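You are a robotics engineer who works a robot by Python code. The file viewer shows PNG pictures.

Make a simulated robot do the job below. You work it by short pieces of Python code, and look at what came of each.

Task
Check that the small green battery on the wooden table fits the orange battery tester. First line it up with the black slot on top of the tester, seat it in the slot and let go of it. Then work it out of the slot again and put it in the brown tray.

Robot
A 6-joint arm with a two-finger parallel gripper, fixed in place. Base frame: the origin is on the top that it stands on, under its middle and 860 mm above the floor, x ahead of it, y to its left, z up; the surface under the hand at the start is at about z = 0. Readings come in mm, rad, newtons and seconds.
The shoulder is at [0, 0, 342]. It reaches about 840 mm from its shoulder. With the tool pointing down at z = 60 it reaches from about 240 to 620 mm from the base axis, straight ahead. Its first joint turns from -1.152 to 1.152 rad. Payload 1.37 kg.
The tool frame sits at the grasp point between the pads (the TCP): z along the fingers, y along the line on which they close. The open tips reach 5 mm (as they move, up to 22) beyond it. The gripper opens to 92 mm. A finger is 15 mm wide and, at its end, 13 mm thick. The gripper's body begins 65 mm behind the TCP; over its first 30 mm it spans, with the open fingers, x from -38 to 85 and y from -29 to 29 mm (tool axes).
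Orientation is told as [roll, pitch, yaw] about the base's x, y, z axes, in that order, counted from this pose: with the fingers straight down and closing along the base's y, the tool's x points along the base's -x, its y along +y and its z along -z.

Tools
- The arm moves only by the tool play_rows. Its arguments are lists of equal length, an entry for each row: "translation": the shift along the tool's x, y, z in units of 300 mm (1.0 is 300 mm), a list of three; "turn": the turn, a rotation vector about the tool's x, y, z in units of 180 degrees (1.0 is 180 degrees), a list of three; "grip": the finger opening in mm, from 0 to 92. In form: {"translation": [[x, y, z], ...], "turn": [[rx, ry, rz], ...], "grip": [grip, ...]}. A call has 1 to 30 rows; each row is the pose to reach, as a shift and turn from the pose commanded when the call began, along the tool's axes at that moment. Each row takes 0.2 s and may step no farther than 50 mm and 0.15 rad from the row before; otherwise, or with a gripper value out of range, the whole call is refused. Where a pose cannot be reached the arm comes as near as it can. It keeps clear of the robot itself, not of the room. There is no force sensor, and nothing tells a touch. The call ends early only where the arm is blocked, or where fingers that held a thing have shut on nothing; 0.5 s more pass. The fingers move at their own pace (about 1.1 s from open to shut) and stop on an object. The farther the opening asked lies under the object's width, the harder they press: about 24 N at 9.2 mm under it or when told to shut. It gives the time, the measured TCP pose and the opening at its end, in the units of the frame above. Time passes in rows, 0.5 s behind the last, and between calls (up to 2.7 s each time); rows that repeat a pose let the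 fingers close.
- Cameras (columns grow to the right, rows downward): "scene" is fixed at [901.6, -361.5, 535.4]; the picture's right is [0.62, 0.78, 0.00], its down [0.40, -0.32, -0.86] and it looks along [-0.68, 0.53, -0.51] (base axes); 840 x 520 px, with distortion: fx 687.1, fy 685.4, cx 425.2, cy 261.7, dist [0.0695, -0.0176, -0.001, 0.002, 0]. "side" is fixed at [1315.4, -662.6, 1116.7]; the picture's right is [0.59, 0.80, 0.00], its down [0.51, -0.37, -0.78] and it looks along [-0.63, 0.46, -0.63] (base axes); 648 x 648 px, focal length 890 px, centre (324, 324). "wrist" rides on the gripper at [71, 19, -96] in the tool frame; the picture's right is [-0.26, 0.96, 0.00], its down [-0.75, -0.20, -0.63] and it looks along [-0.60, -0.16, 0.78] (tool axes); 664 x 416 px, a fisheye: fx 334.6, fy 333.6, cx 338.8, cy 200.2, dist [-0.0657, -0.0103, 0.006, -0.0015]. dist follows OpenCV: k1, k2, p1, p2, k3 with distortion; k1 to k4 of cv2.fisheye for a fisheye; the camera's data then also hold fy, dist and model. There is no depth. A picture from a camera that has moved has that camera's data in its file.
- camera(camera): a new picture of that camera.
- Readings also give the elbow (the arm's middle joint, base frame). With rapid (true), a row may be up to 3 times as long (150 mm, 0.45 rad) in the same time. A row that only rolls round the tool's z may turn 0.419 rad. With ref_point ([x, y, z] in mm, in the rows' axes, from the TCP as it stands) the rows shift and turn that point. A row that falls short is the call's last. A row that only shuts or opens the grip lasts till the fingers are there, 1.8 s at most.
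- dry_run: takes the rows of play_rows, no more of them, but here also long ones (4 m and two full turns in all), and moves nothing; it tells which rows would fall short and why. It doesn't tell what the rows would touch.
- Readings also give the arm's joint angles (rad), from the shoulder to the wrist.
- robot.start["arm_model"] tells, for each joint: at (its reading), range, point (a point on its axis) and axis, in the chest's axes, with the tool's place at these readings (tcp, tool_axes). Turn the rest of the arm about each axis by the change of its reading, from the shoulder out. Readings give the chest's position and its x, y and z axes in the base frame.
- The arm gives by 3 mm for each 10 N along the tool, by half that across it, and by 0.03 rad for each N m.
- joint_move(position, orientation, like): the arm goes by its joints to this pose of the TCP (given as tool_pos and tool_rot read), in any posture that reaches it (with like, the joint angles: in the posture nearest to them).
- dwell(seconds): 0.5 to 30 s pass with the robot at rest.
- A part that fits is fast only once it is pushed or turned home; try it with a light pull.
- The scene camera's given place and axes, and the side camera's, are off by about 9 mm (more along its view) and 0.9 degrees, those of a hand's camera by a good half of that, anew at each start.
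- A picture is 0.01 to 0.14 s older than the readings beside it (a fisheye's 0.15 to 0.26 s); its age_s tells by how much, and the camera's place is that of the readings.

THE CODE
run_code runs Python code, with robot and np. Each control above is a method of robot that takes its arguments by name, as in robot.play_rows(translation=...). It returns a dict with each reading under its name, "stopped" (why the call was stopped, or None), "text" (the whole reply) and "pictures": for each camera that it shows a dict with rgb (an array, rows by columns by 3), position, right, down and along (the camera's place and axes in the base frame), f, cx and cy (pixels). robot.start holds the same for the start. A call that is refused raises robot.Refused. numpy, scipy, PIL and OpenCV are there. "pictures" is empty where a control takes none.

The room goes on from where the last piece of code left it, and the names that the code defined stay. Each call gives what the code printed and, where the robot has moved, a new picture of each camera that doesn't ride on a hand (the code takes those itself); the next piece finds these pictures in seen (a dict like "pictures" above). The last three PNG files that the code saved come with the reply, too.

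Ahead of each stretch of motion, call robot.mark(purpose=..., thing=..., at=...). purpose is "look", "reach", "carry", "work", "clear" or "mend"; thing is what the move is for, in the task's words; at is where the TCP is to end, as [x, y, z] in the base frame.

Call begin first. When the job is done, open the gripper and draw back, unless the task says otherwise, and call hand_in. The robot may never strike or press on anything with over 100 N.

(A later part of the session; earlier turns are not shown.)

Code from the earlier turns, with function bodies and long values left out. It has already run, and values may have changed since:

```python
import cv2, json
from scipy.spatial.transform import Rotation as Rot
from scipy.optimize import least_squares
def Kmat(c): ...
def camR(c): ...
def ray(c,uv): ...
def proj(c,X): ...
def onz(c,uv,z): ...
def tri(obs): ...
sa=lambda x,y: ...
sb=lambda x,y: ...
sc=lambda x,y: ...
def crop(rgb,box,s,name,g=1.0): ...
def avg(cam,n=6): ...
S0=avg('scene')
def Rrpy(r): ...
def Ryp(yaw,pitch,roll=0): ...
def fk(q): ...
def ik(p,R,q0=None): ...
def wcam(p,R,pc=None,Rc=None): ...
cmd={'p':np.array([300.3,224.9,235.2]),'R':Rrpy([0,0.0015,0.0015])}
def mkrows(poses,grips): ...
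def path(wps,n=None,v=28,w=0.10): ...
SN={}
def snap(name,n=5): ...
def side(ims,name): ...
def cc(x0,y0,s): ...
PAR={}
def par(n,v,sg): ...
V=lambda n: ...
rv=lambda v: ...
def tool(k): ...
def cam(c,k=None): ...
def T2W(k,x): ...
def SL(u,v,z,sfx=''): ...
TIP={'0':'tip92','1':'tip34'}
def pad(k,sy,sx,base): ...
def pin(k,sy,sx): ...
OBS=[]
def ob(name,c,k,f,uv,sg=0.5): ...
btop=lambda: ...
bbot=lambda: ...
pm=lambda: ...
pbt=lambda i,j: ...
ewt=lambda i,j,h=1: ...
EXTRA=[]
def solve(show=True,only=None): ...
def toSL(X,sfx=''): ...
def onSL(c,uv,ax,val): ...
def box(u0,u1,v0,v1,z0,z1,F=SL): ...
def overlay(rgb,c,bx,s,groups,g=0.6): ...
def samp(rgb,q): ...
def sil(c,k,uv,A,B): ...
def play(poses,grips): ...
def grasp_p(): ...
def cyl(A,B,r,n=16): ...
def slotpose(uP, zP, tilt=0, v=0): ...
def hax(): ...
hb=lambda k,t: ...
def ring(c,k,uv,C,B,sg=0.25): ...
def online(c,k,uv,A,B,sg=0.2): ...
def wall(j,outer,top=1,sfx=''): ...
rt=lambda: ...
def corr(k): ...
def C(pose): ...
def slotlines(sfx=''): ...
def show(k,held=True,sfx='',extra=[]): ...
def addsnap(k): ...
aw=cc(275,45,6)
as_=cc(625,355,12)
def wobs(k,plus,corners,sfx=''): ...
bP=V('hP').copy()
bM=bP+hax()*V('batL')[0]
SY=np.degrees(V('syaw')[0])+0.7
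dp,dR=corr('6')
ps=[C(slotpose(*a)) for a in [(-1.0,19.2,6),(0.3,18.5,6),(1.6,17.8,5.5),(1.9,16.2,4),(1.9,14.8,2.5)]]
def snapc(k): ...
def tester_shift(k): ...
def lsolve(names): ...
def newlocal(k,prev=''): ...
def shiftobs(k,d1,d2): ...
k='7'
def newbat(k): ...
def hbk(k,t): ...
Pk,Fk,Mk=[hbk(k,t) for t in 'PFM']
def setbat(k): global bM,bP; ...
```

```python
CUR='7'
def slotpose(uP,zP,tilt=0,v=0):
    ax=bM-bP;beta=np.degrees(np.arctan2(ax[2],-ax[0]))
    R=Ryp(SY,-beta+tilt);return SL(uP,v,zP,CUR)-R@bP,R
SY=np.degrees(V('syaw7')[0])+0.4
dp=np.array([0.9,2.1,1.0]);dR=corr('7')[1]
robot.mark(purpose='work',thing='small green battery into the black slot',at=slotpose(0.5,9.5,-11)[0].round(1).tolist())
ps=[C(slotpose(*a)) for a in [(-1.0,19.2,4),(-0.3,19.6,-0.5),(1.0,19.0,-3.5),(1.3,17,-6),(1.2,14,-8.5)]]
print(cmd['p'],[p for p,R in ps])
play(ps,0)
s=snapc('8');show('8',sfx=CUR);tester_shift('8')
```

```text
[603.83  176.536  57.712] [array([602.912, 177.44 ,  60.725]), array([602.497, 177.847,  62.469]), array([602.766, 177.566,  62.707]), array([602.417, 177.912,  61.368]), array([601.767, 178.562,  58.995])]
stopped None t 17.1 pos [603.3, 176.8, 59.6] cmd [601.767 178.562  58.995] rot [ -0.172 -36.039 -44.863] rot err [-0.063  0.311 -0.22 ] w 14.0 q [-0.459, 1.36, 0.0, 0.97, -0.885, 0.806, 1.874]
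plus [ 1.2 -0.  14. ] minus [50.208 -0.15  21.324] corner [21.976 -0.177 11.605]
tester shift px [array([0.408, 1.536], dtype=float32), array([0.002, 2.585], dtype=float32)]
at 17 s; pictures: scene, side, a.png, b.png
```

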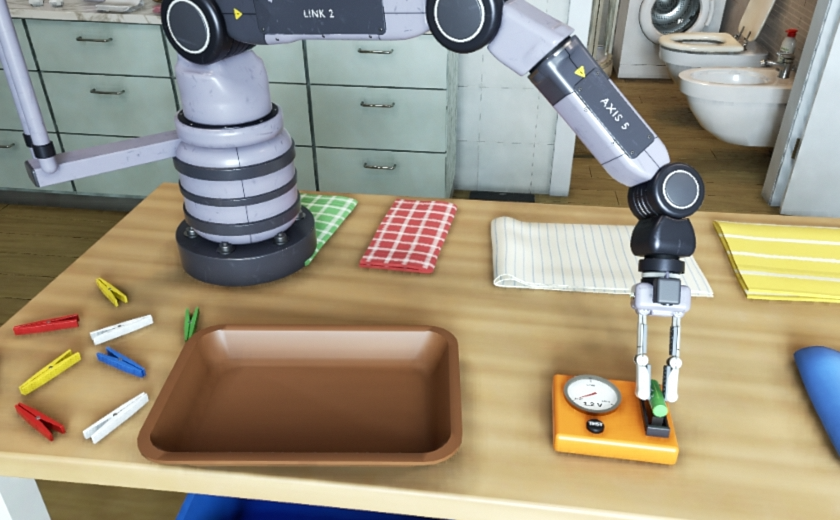

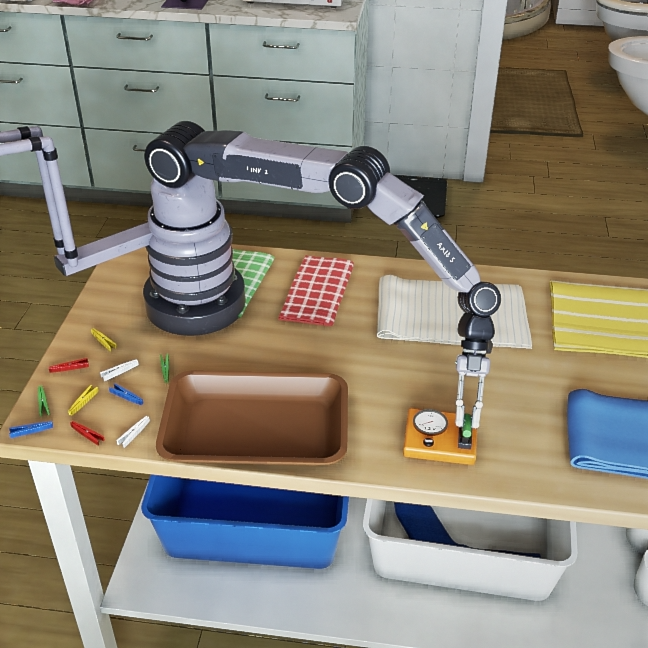

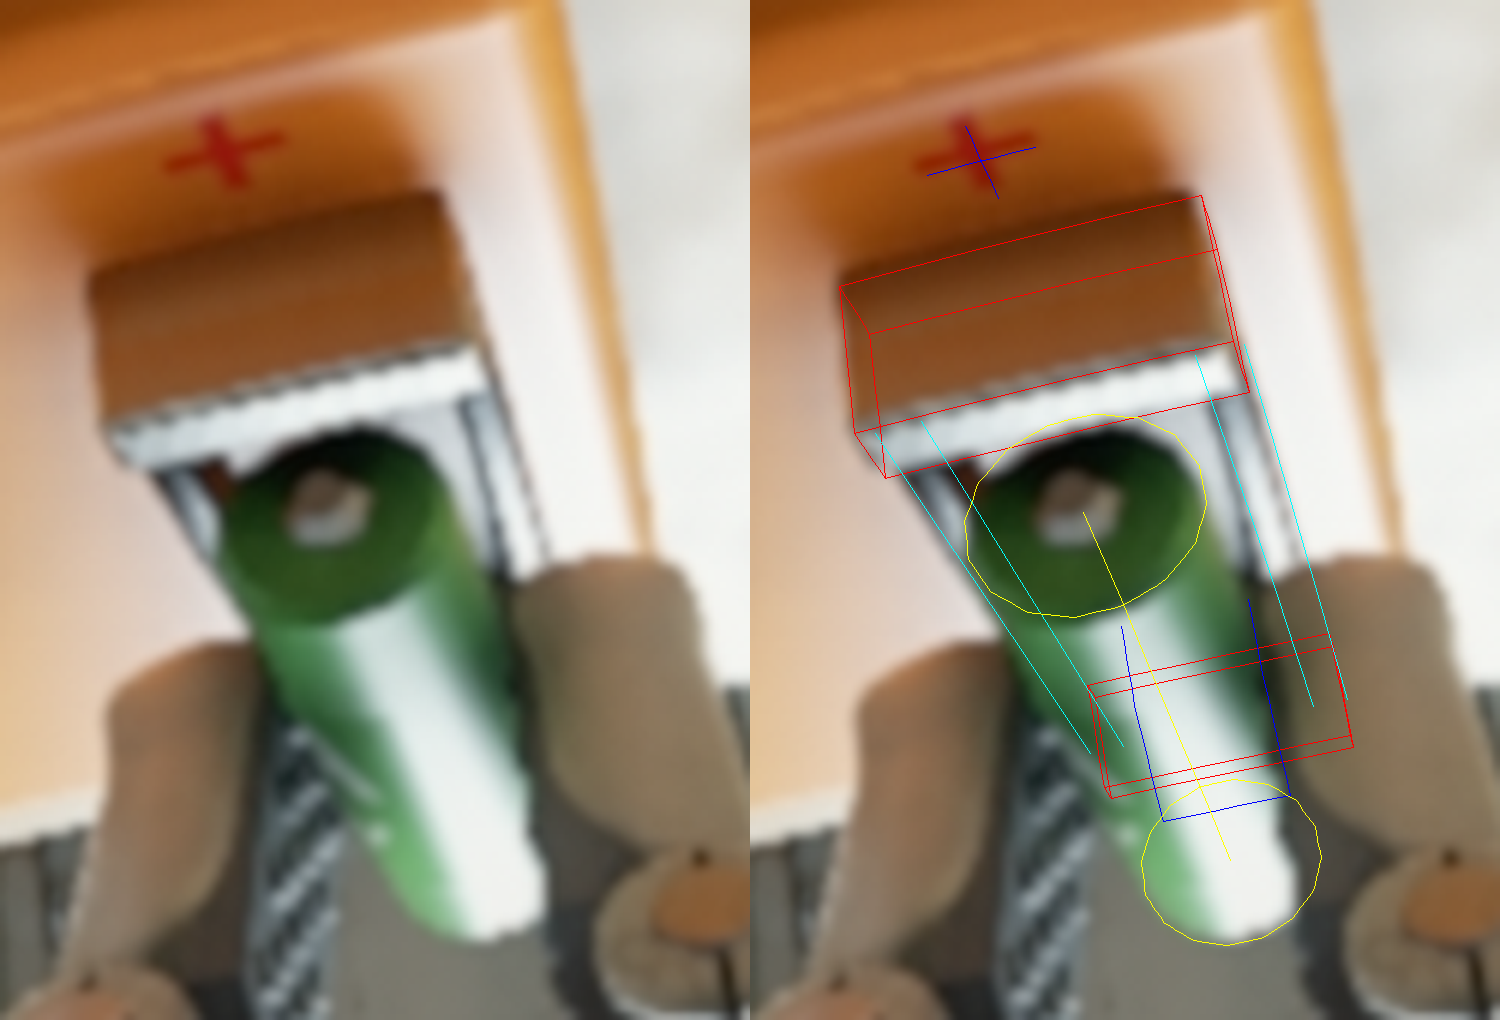

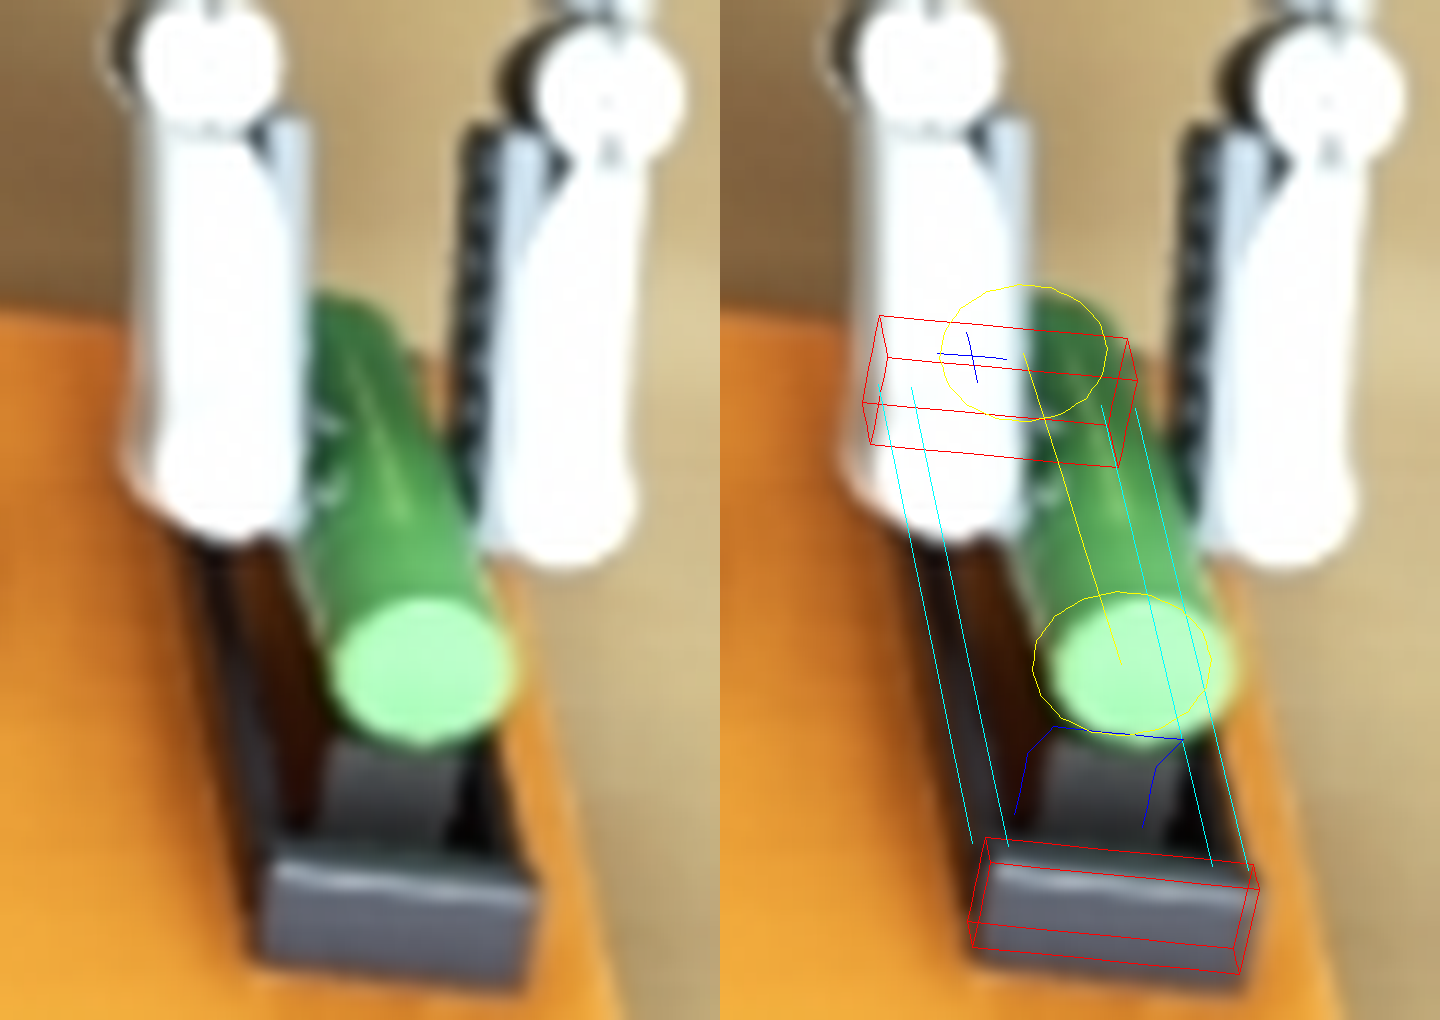

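```python
k='8';newlocal(k,'7');shiftobs(k,[0.408,1.536],[0.002,2.585])
wobs(k,(224,152),[(86,276),(440,187),(100,425),(482,335),(128,470),(497,389)],k)
newbat(k);Pk,Fk,Mk=[hbk(k,t) for t in 'PFM']
ob('hP','W',k,Pk,aw(324,503),0.7)
for u in [(218,545),(360,429),(270,455),(430,460),(310,627)]: EXTRA.append(ring('W',k,aw(*u),Fk,Mk))
for u in [(385,890),(485,550)]: EXTRA.append(sil('W',k,aw(*u),Pk,Mk))
EXTRA.append(ring('W',k,aw(470,941),Mk,Pk));EXTRA.append(ring('S',k,as_(330,289),Fk,Mk,0.5))
ob('hM','S',k,Mk,as_(421,670),0.2)
for u in [(420,390),(485,580),(305,580)]: EXTRA.append(sil('S',k,as_(*u),Pk,Mk))
ob('f','S',k,pin(k,-1,-1),as_(210,66),0.3);ob('f','S',k,pin(k,1,-1),as_(610,98),0.3)
lsolve(['so'+k,'syaw'+k,'tp'+k,'tr'+k,'bP'+k,'bA'+k])
print('tester',toSL(V('so'+k)),np.degrees(V('syaw'+k)-V('syaw')))
setbat(k);show(k,sfx=k);print(corr(k)[0])
side([crop(SN[j]['D']['rgb'],(450,405,484,455),14,None,0.8) for j in '678'],'c.png')
```

```text
so8 [591.794 186.594  24.898] +- [0.146 0.121 0.02 ]
syaw8 [-0.802] +- [0.002]
tp8 [-0.594 -0.811 -0.975] +- [0.154 0.18  0.143]
tr8 [-0.002 -0.002  0.002] +- [0.003 0.003 0.003]
bP8 [22.187  0.316  6.368] +- [0.197 0.13  0.377]
bA8 [ 0.497 -0.007] +- [0.008 0.004]
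res [ 0.4 -1.3  0.5  0.9  0.8  0.4 -0.9  0.4  0.9  0.6 -1.  -0.4 -1.7 -0.2 -0.4 -0.2 -1.7 -0.8  1.4  1.9 -0.2  0.2 -1.8 -0.5  0.3 -0.1 -0.2 -1.2 -0.7
 -1.5 -0.2  1.9  1.7 -1.8 -0.8 -0.2  0.1 -1.6]
tester [ 3.554  1.109 -0.001] [-1.252]
[22.187  0.316  6.368] [-21.375  -0.032  29.981]
plus [ 1.058  0.464 15.488] minus [50.156  1.083 22.149] corner [22.014  0.544 12.227]
[-0.939  2.573  0.37 ]
at 17 s; pictures: a.png, b.png, c.png
```

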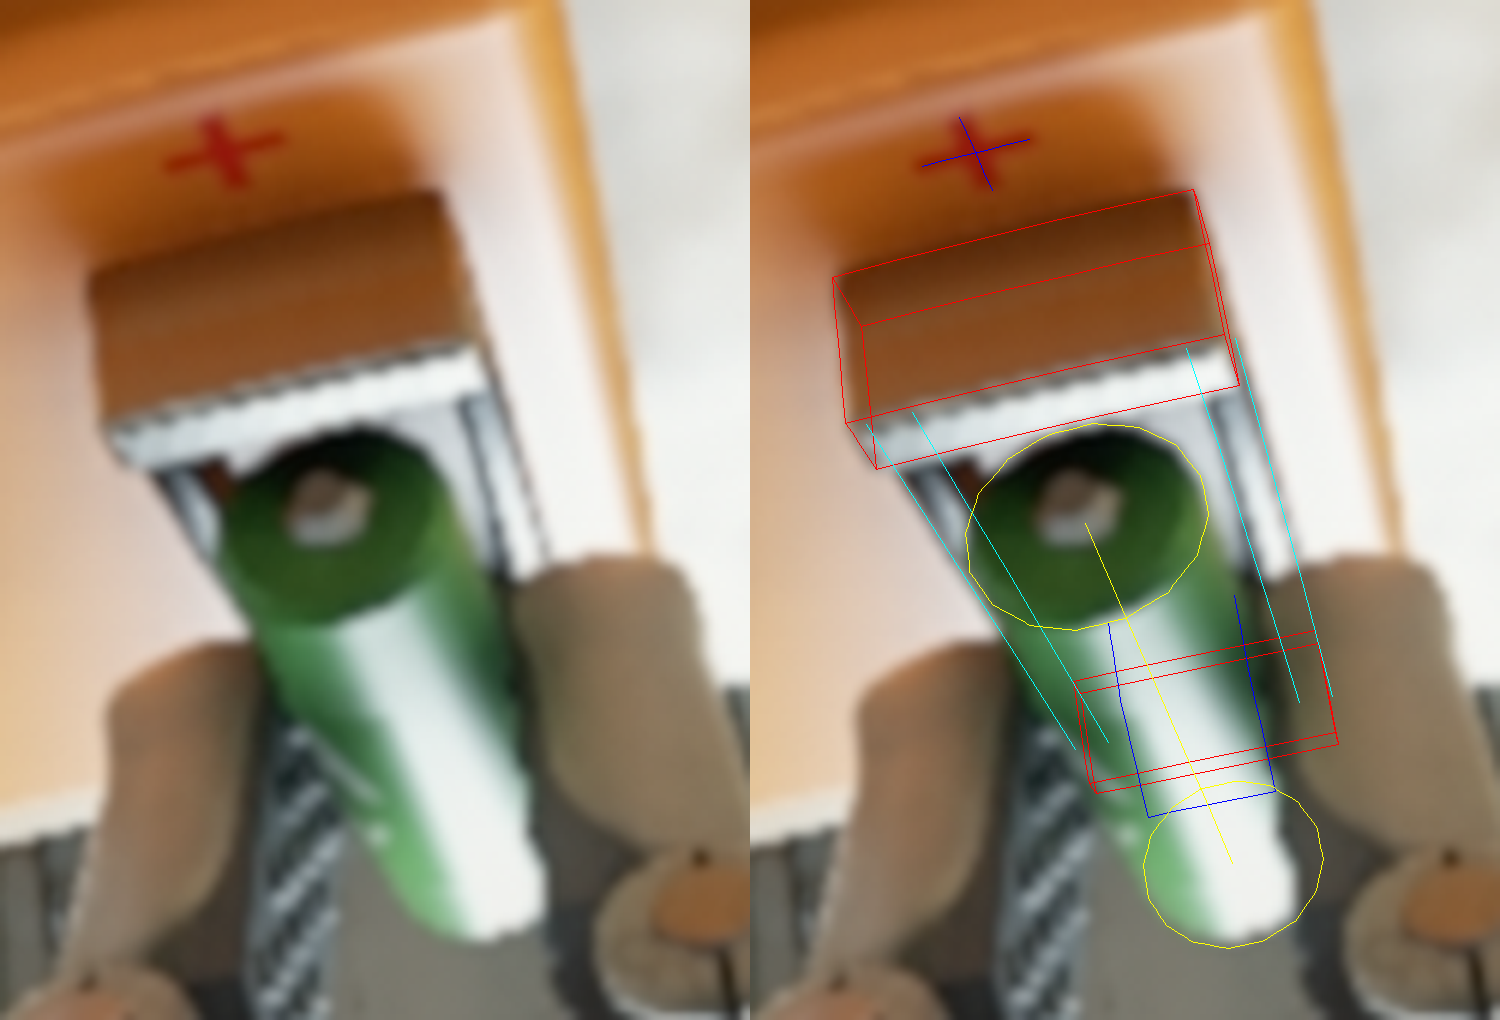

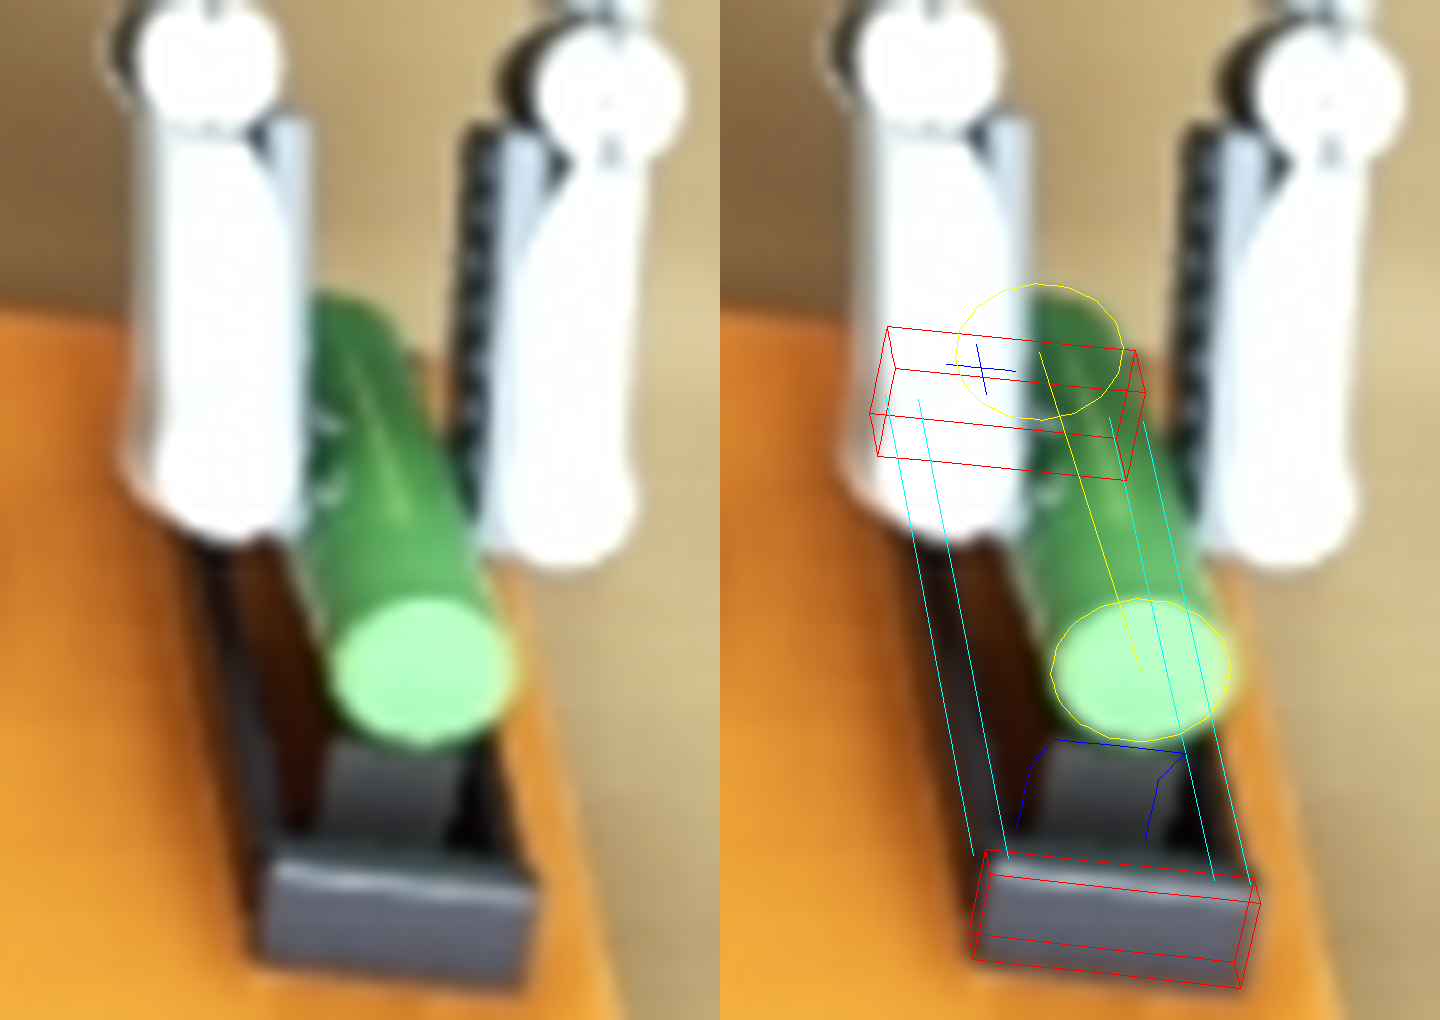

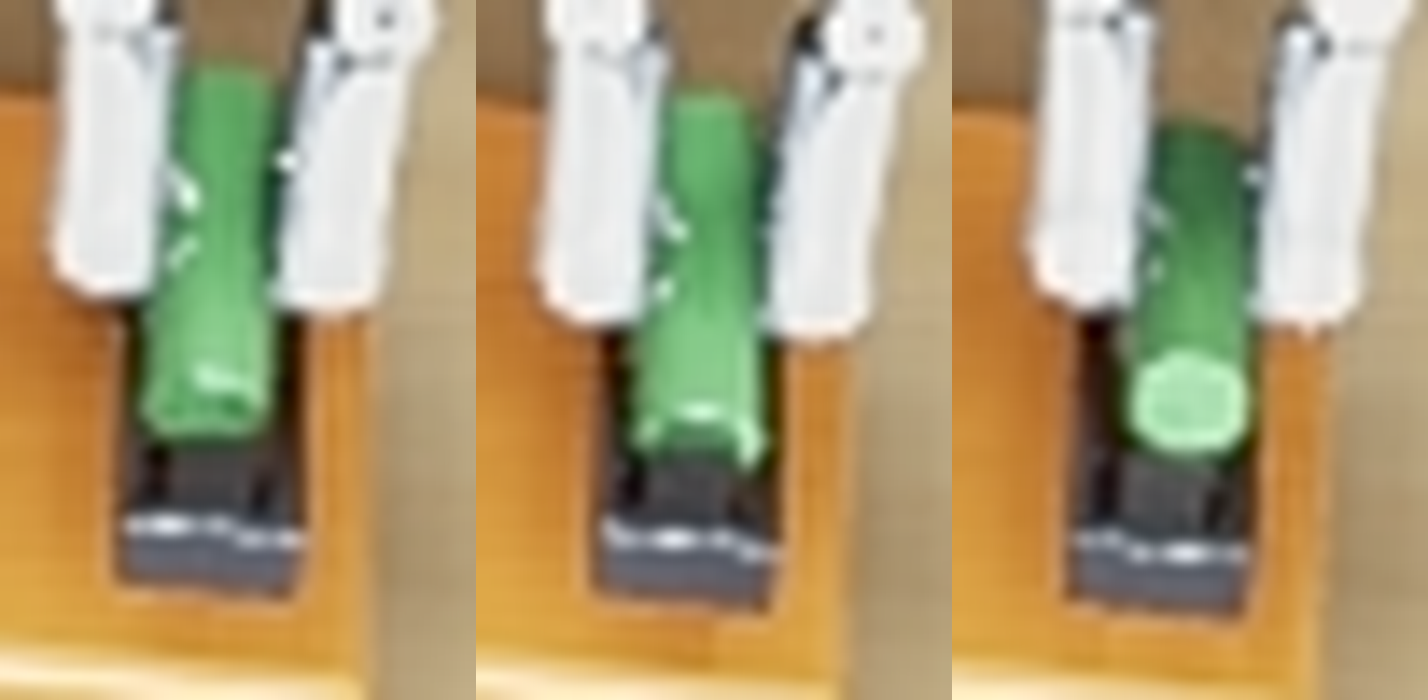

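```python
CUR='8';SY=np.degrees(V('syaw8')[0])+0.3
dp,dR=corr('8')
ps=[C(slotpose(*a)) for a in [(1.0,14,-8.5),(0.8,12,-9.7),(0.5,10.2,-10.8),(0.3,8.8,-11.2)]]
play(ps,0)
s=snapc('9');show('9',sfx=CUR);tester_shift('9')
```

```text
stopped None t 18.3 pos [600.6, 178.5, 54.8] cmd [599.936 179.422  53.13 ] rot [  0.115 -39.878 -45.894] rot err [-0.273  0.007 -0.27 ] w 14.0 q [-0.482, 1.379, 0.0, 0.976, -0.977, 0.833, 1.984]
plus [ 0.3 -0.   8.8] minus [48.908 -0.093 18.424] corner [21.415 -0.205  6.815]
tester shift px [array([0.628, 0.712], dtype=float32), array([0.486, 1.433], dtype=float32)]
at 18 s; pictures: scene, side, a.png, b.png
```

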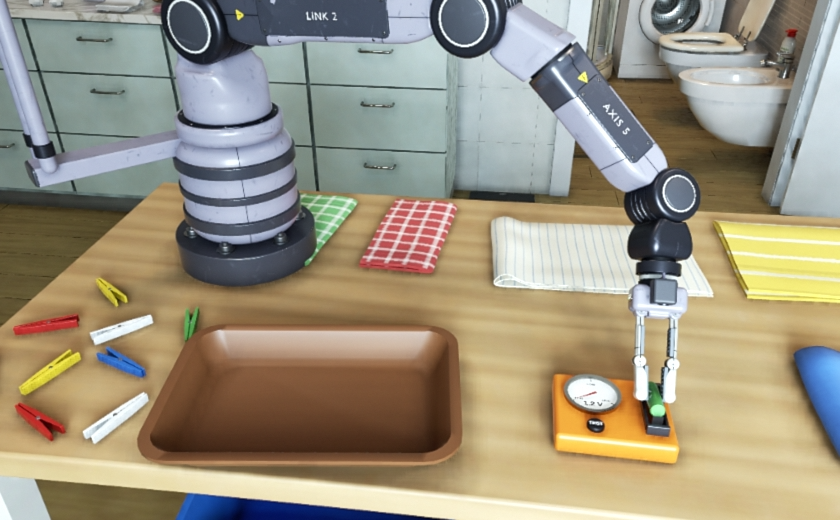

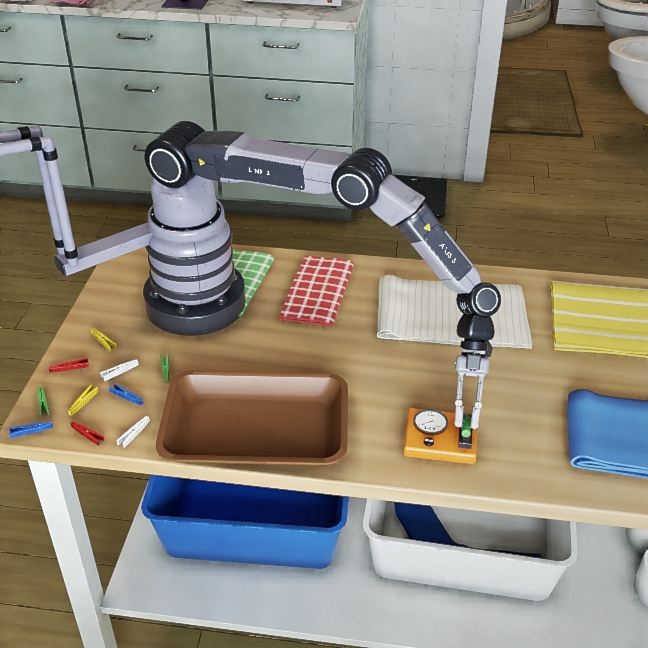

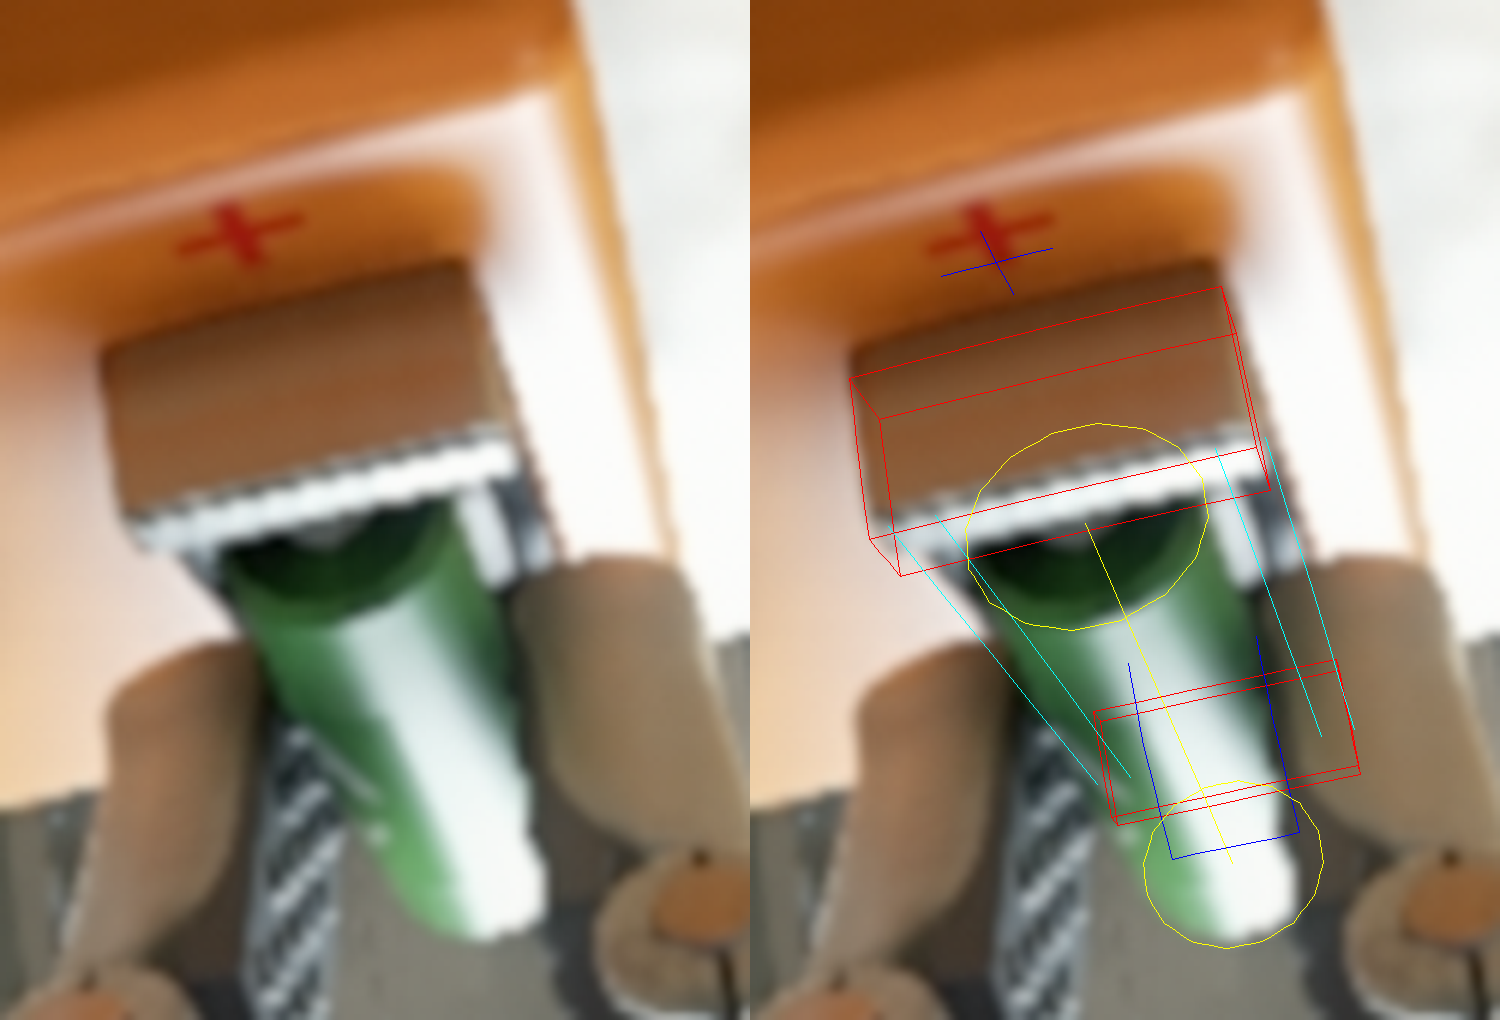

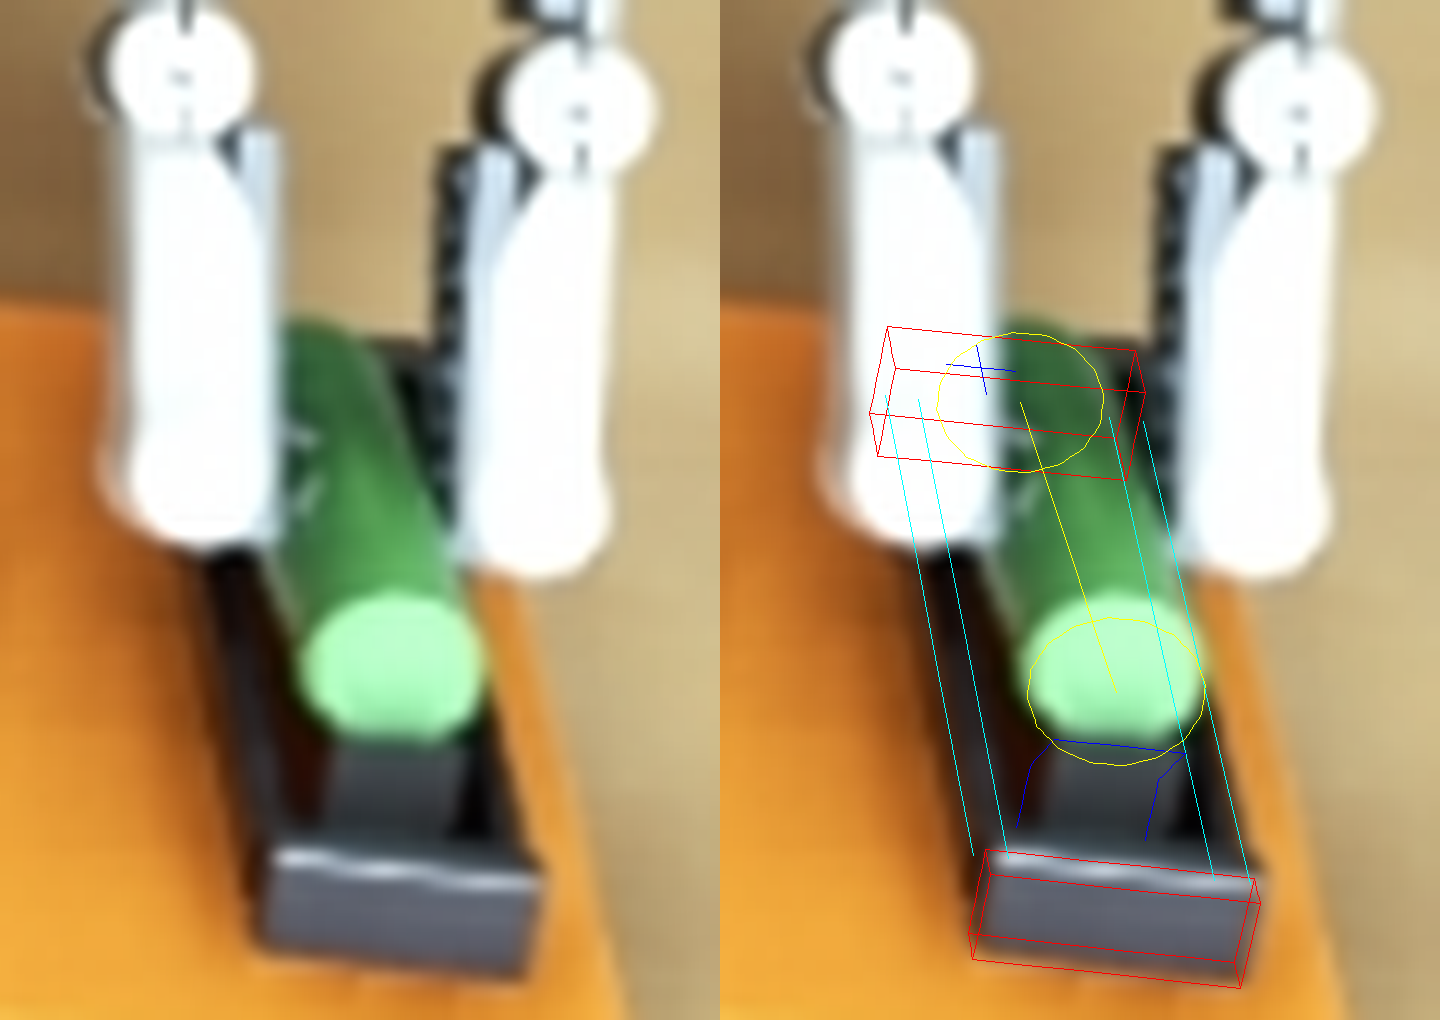

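```python
k='9';newlocal(k,'8');shiftobs(k,[0.628,0.712],[0.486,1.433])
wobs(k,(239,234),[(97,352),(472,255),(120,518),(520,425),(148,556),(535,470)],k)
newbat(k);PAR['bP9'][2][:]=0.1;PAR['bA9'][2][:]=0.003;Pk,Fk,Mk=[hbk(k,t) for t in 'PFM']
ob('hM','S',k,Mk,as_(392,665),0.2)
ob('f','S',k,pin(k,-1,-1),as_(183,72),0.3);ob('f','S',k,pin(k,1,-1),as_(581,107),0.3)
lsolve(['so'+k,'syaw'+k,'tp'+k,'tr'+k,'bP'+k,'bA'+k])
print('tester',toSL(V('so'+k)),np.degrees(V('syaw'+k)-V('syaw')))
setbat(k);show(k,sfx=k);print(corr(k)[0])
def rampu(k,sfx=None):
    sfx=k if sfx is None else sfx
    us=np.arange(48,60,0.5);g=[samp(SN[k]['S']['rgb'],proj(cam('S'),[SL(u,v,16,sfx) for v in np.linspace(-2.5,2.5,7)])).mean(0).sum() for u in us]
    d=np.gradient(g);i=np.argmin(d);w=np.clip(-d-0.5*-d[i],0,None);print(k,'ramp top u',(w@us/w.sum()).round(2))
rampu('0','');rampu('6','');rampu('7');rampu('8');rampu('9')
```

```text
so9 [590.579 187.822  24.898] +- [0.142 0.108 0.02 ]
syaw9 [-0.793] +- [0.002]
tp9 [-0.796 -0.956 -0.641] +- [0.148 0.174 0.116]
tr9 [-0.001  0.002  0.001] +- [0.003 0.003 0.003]
bP9 [22.19   0.306  6.331] +- [0.1   0.096 0.098]
bA9 [ 0.495 -0.007] +- [0.003 0.003]
res [ 0.7 -0.2 -0.1 -0.1  2.   1.2  0.2  0.5 -0.9  1.2 -0.6 -1.  -3.9 -1.2  0.3 -1.2 -3.9 -1.7  0.1  0.8 -2.   0.2 -0.1  0.5]
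tester [ 1.827  1.126 -0.001] [-0.743]
[22.19   0.306  6.331] [-21.404  -0.061  29.884]
plus [ 0.821 -0.274 10.179] minus [49.378 -0.896 20.037] corner [21.964 -0.695  8.241]
[ 0.132  1.877 -1.029]
0 ramp top u 58.48
6 ramp top u 50.62
7 ramp top u 48.57
8 ramp top u 51.63
9 ramp top u 53.09
at 18 s; pictures: a.png, b.png
```

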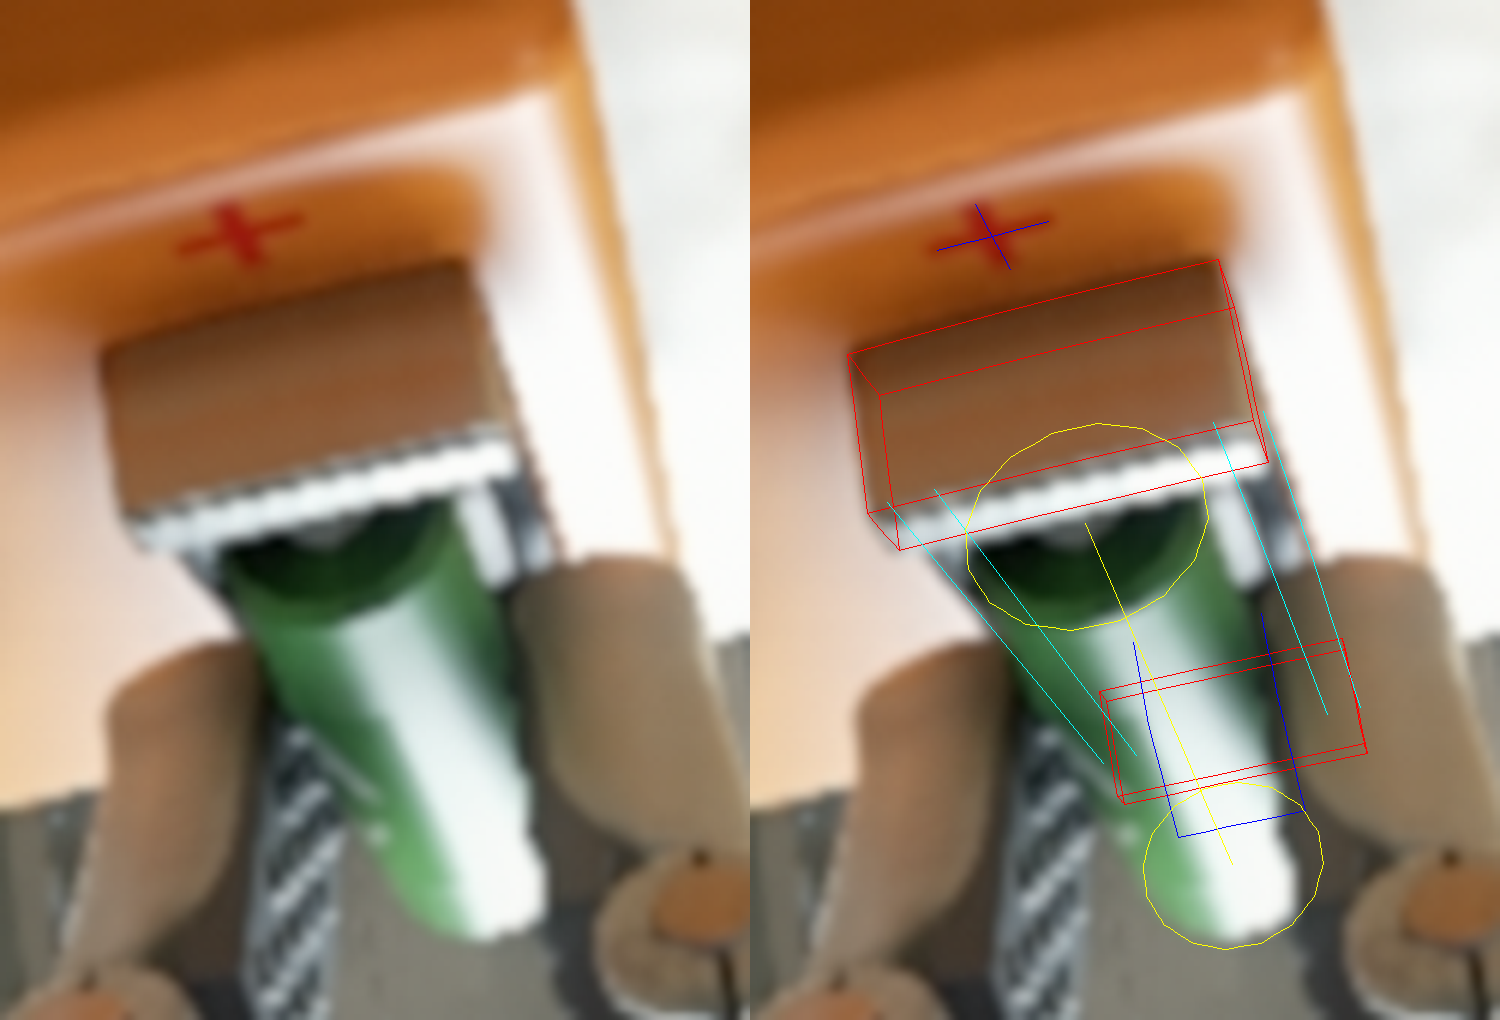

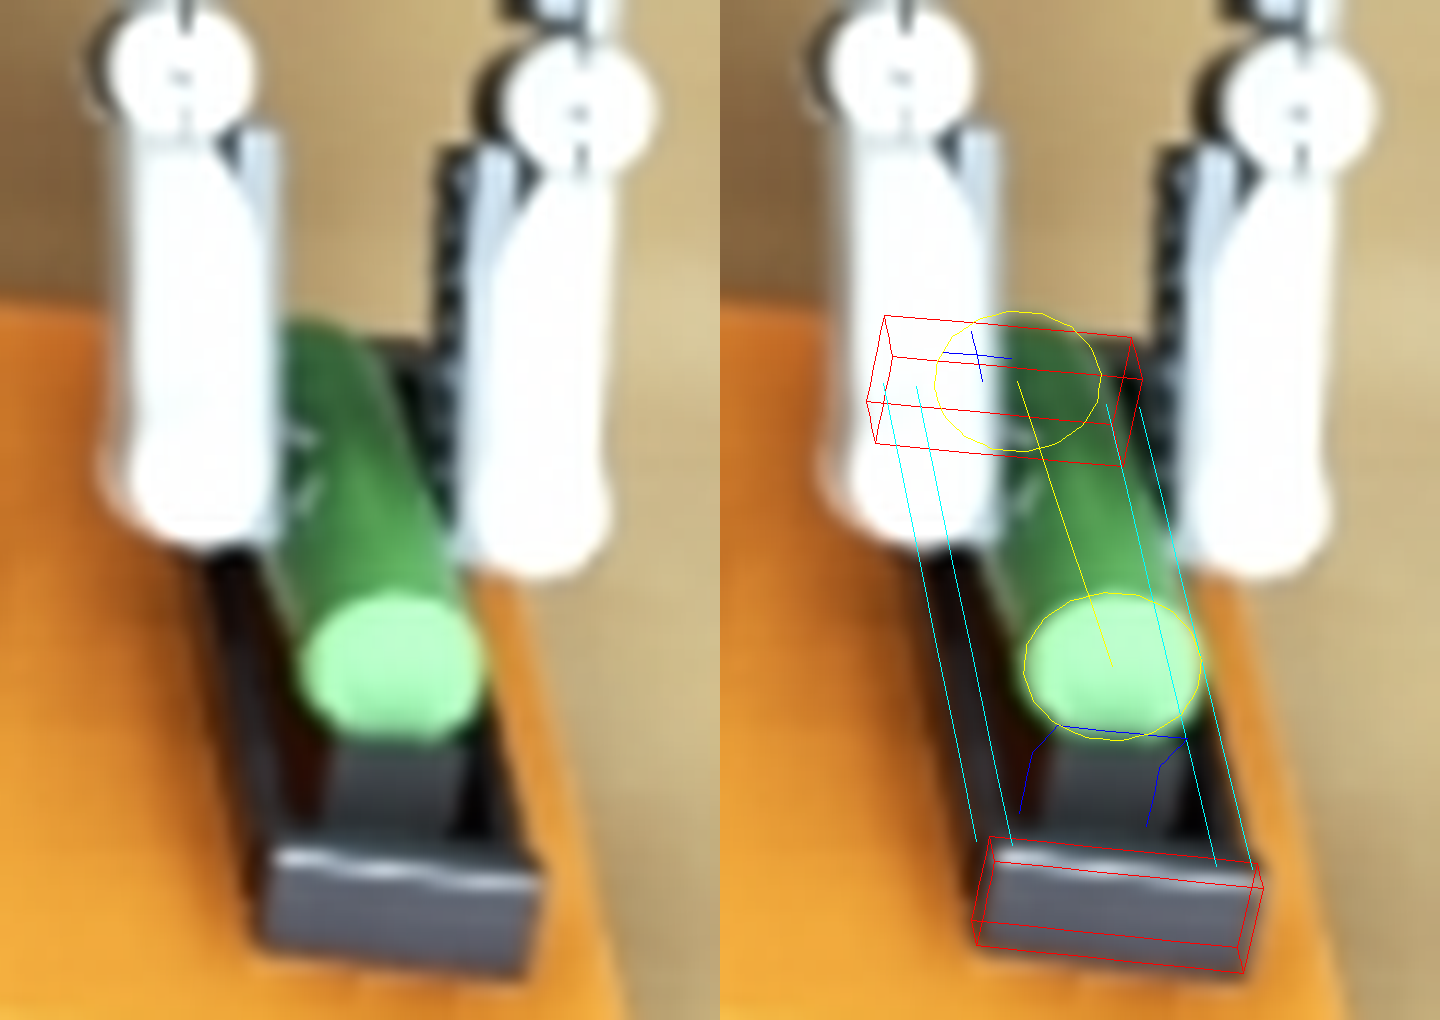

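```python
CUR='9';SY=np.degrees(V('syaw9')[0])
CORN=np.array([7.2,0.1,V('tip14')[0]])
def cornpose(u,z,lean,v=0):
    R=Ryp(SY,-lean);return SL(u,v,z,CUR)-R@CORN,R
p0,Rr=cmd['p'].copy(),cmd['R'].copy()
dp=np.array([0.6,2.3,0.9]);dR=corr('6')[1]
robot.mark(purpose='work',thing='small green battery: press it home in the slot',at=cornpose(31,14,8)[0].round(1).tolist())
ps=[(p0+[0,0,0.6],Rr),(p0+[0,0,1.2],Rr),(p0+[0,0,1.5],Rr)]+[C(cornpose(*a)) for a in [(22.3,11,37),(23.5,15,31.5),(25.5,19.5,24.5),(28,23.5,17.5),(30,26.5,11.5),(31,28,8)]]
play(ps,22)
s=snapc('10');show('10',held=False,sfx=CUR);tester_shift('10')
```

```text
stopped None t 20.8 pos [615.2, 164.7, 75.0] cmd [615.772 164.999  75.963] rot [ -0.286  -7.678 -44.863] rot err [ 0.092  0.23  -0.014] w 22.0 q [-0.298, 1.424, 0.0, 0.602, -0.138, 1.061, 1.145]
tester shift px [array([-0.589,  0.366], dtype=float32), array([-0.806,  0.859], dtype=float32)]
at 21 s; pictures: scene, side, a.png, b.png
```

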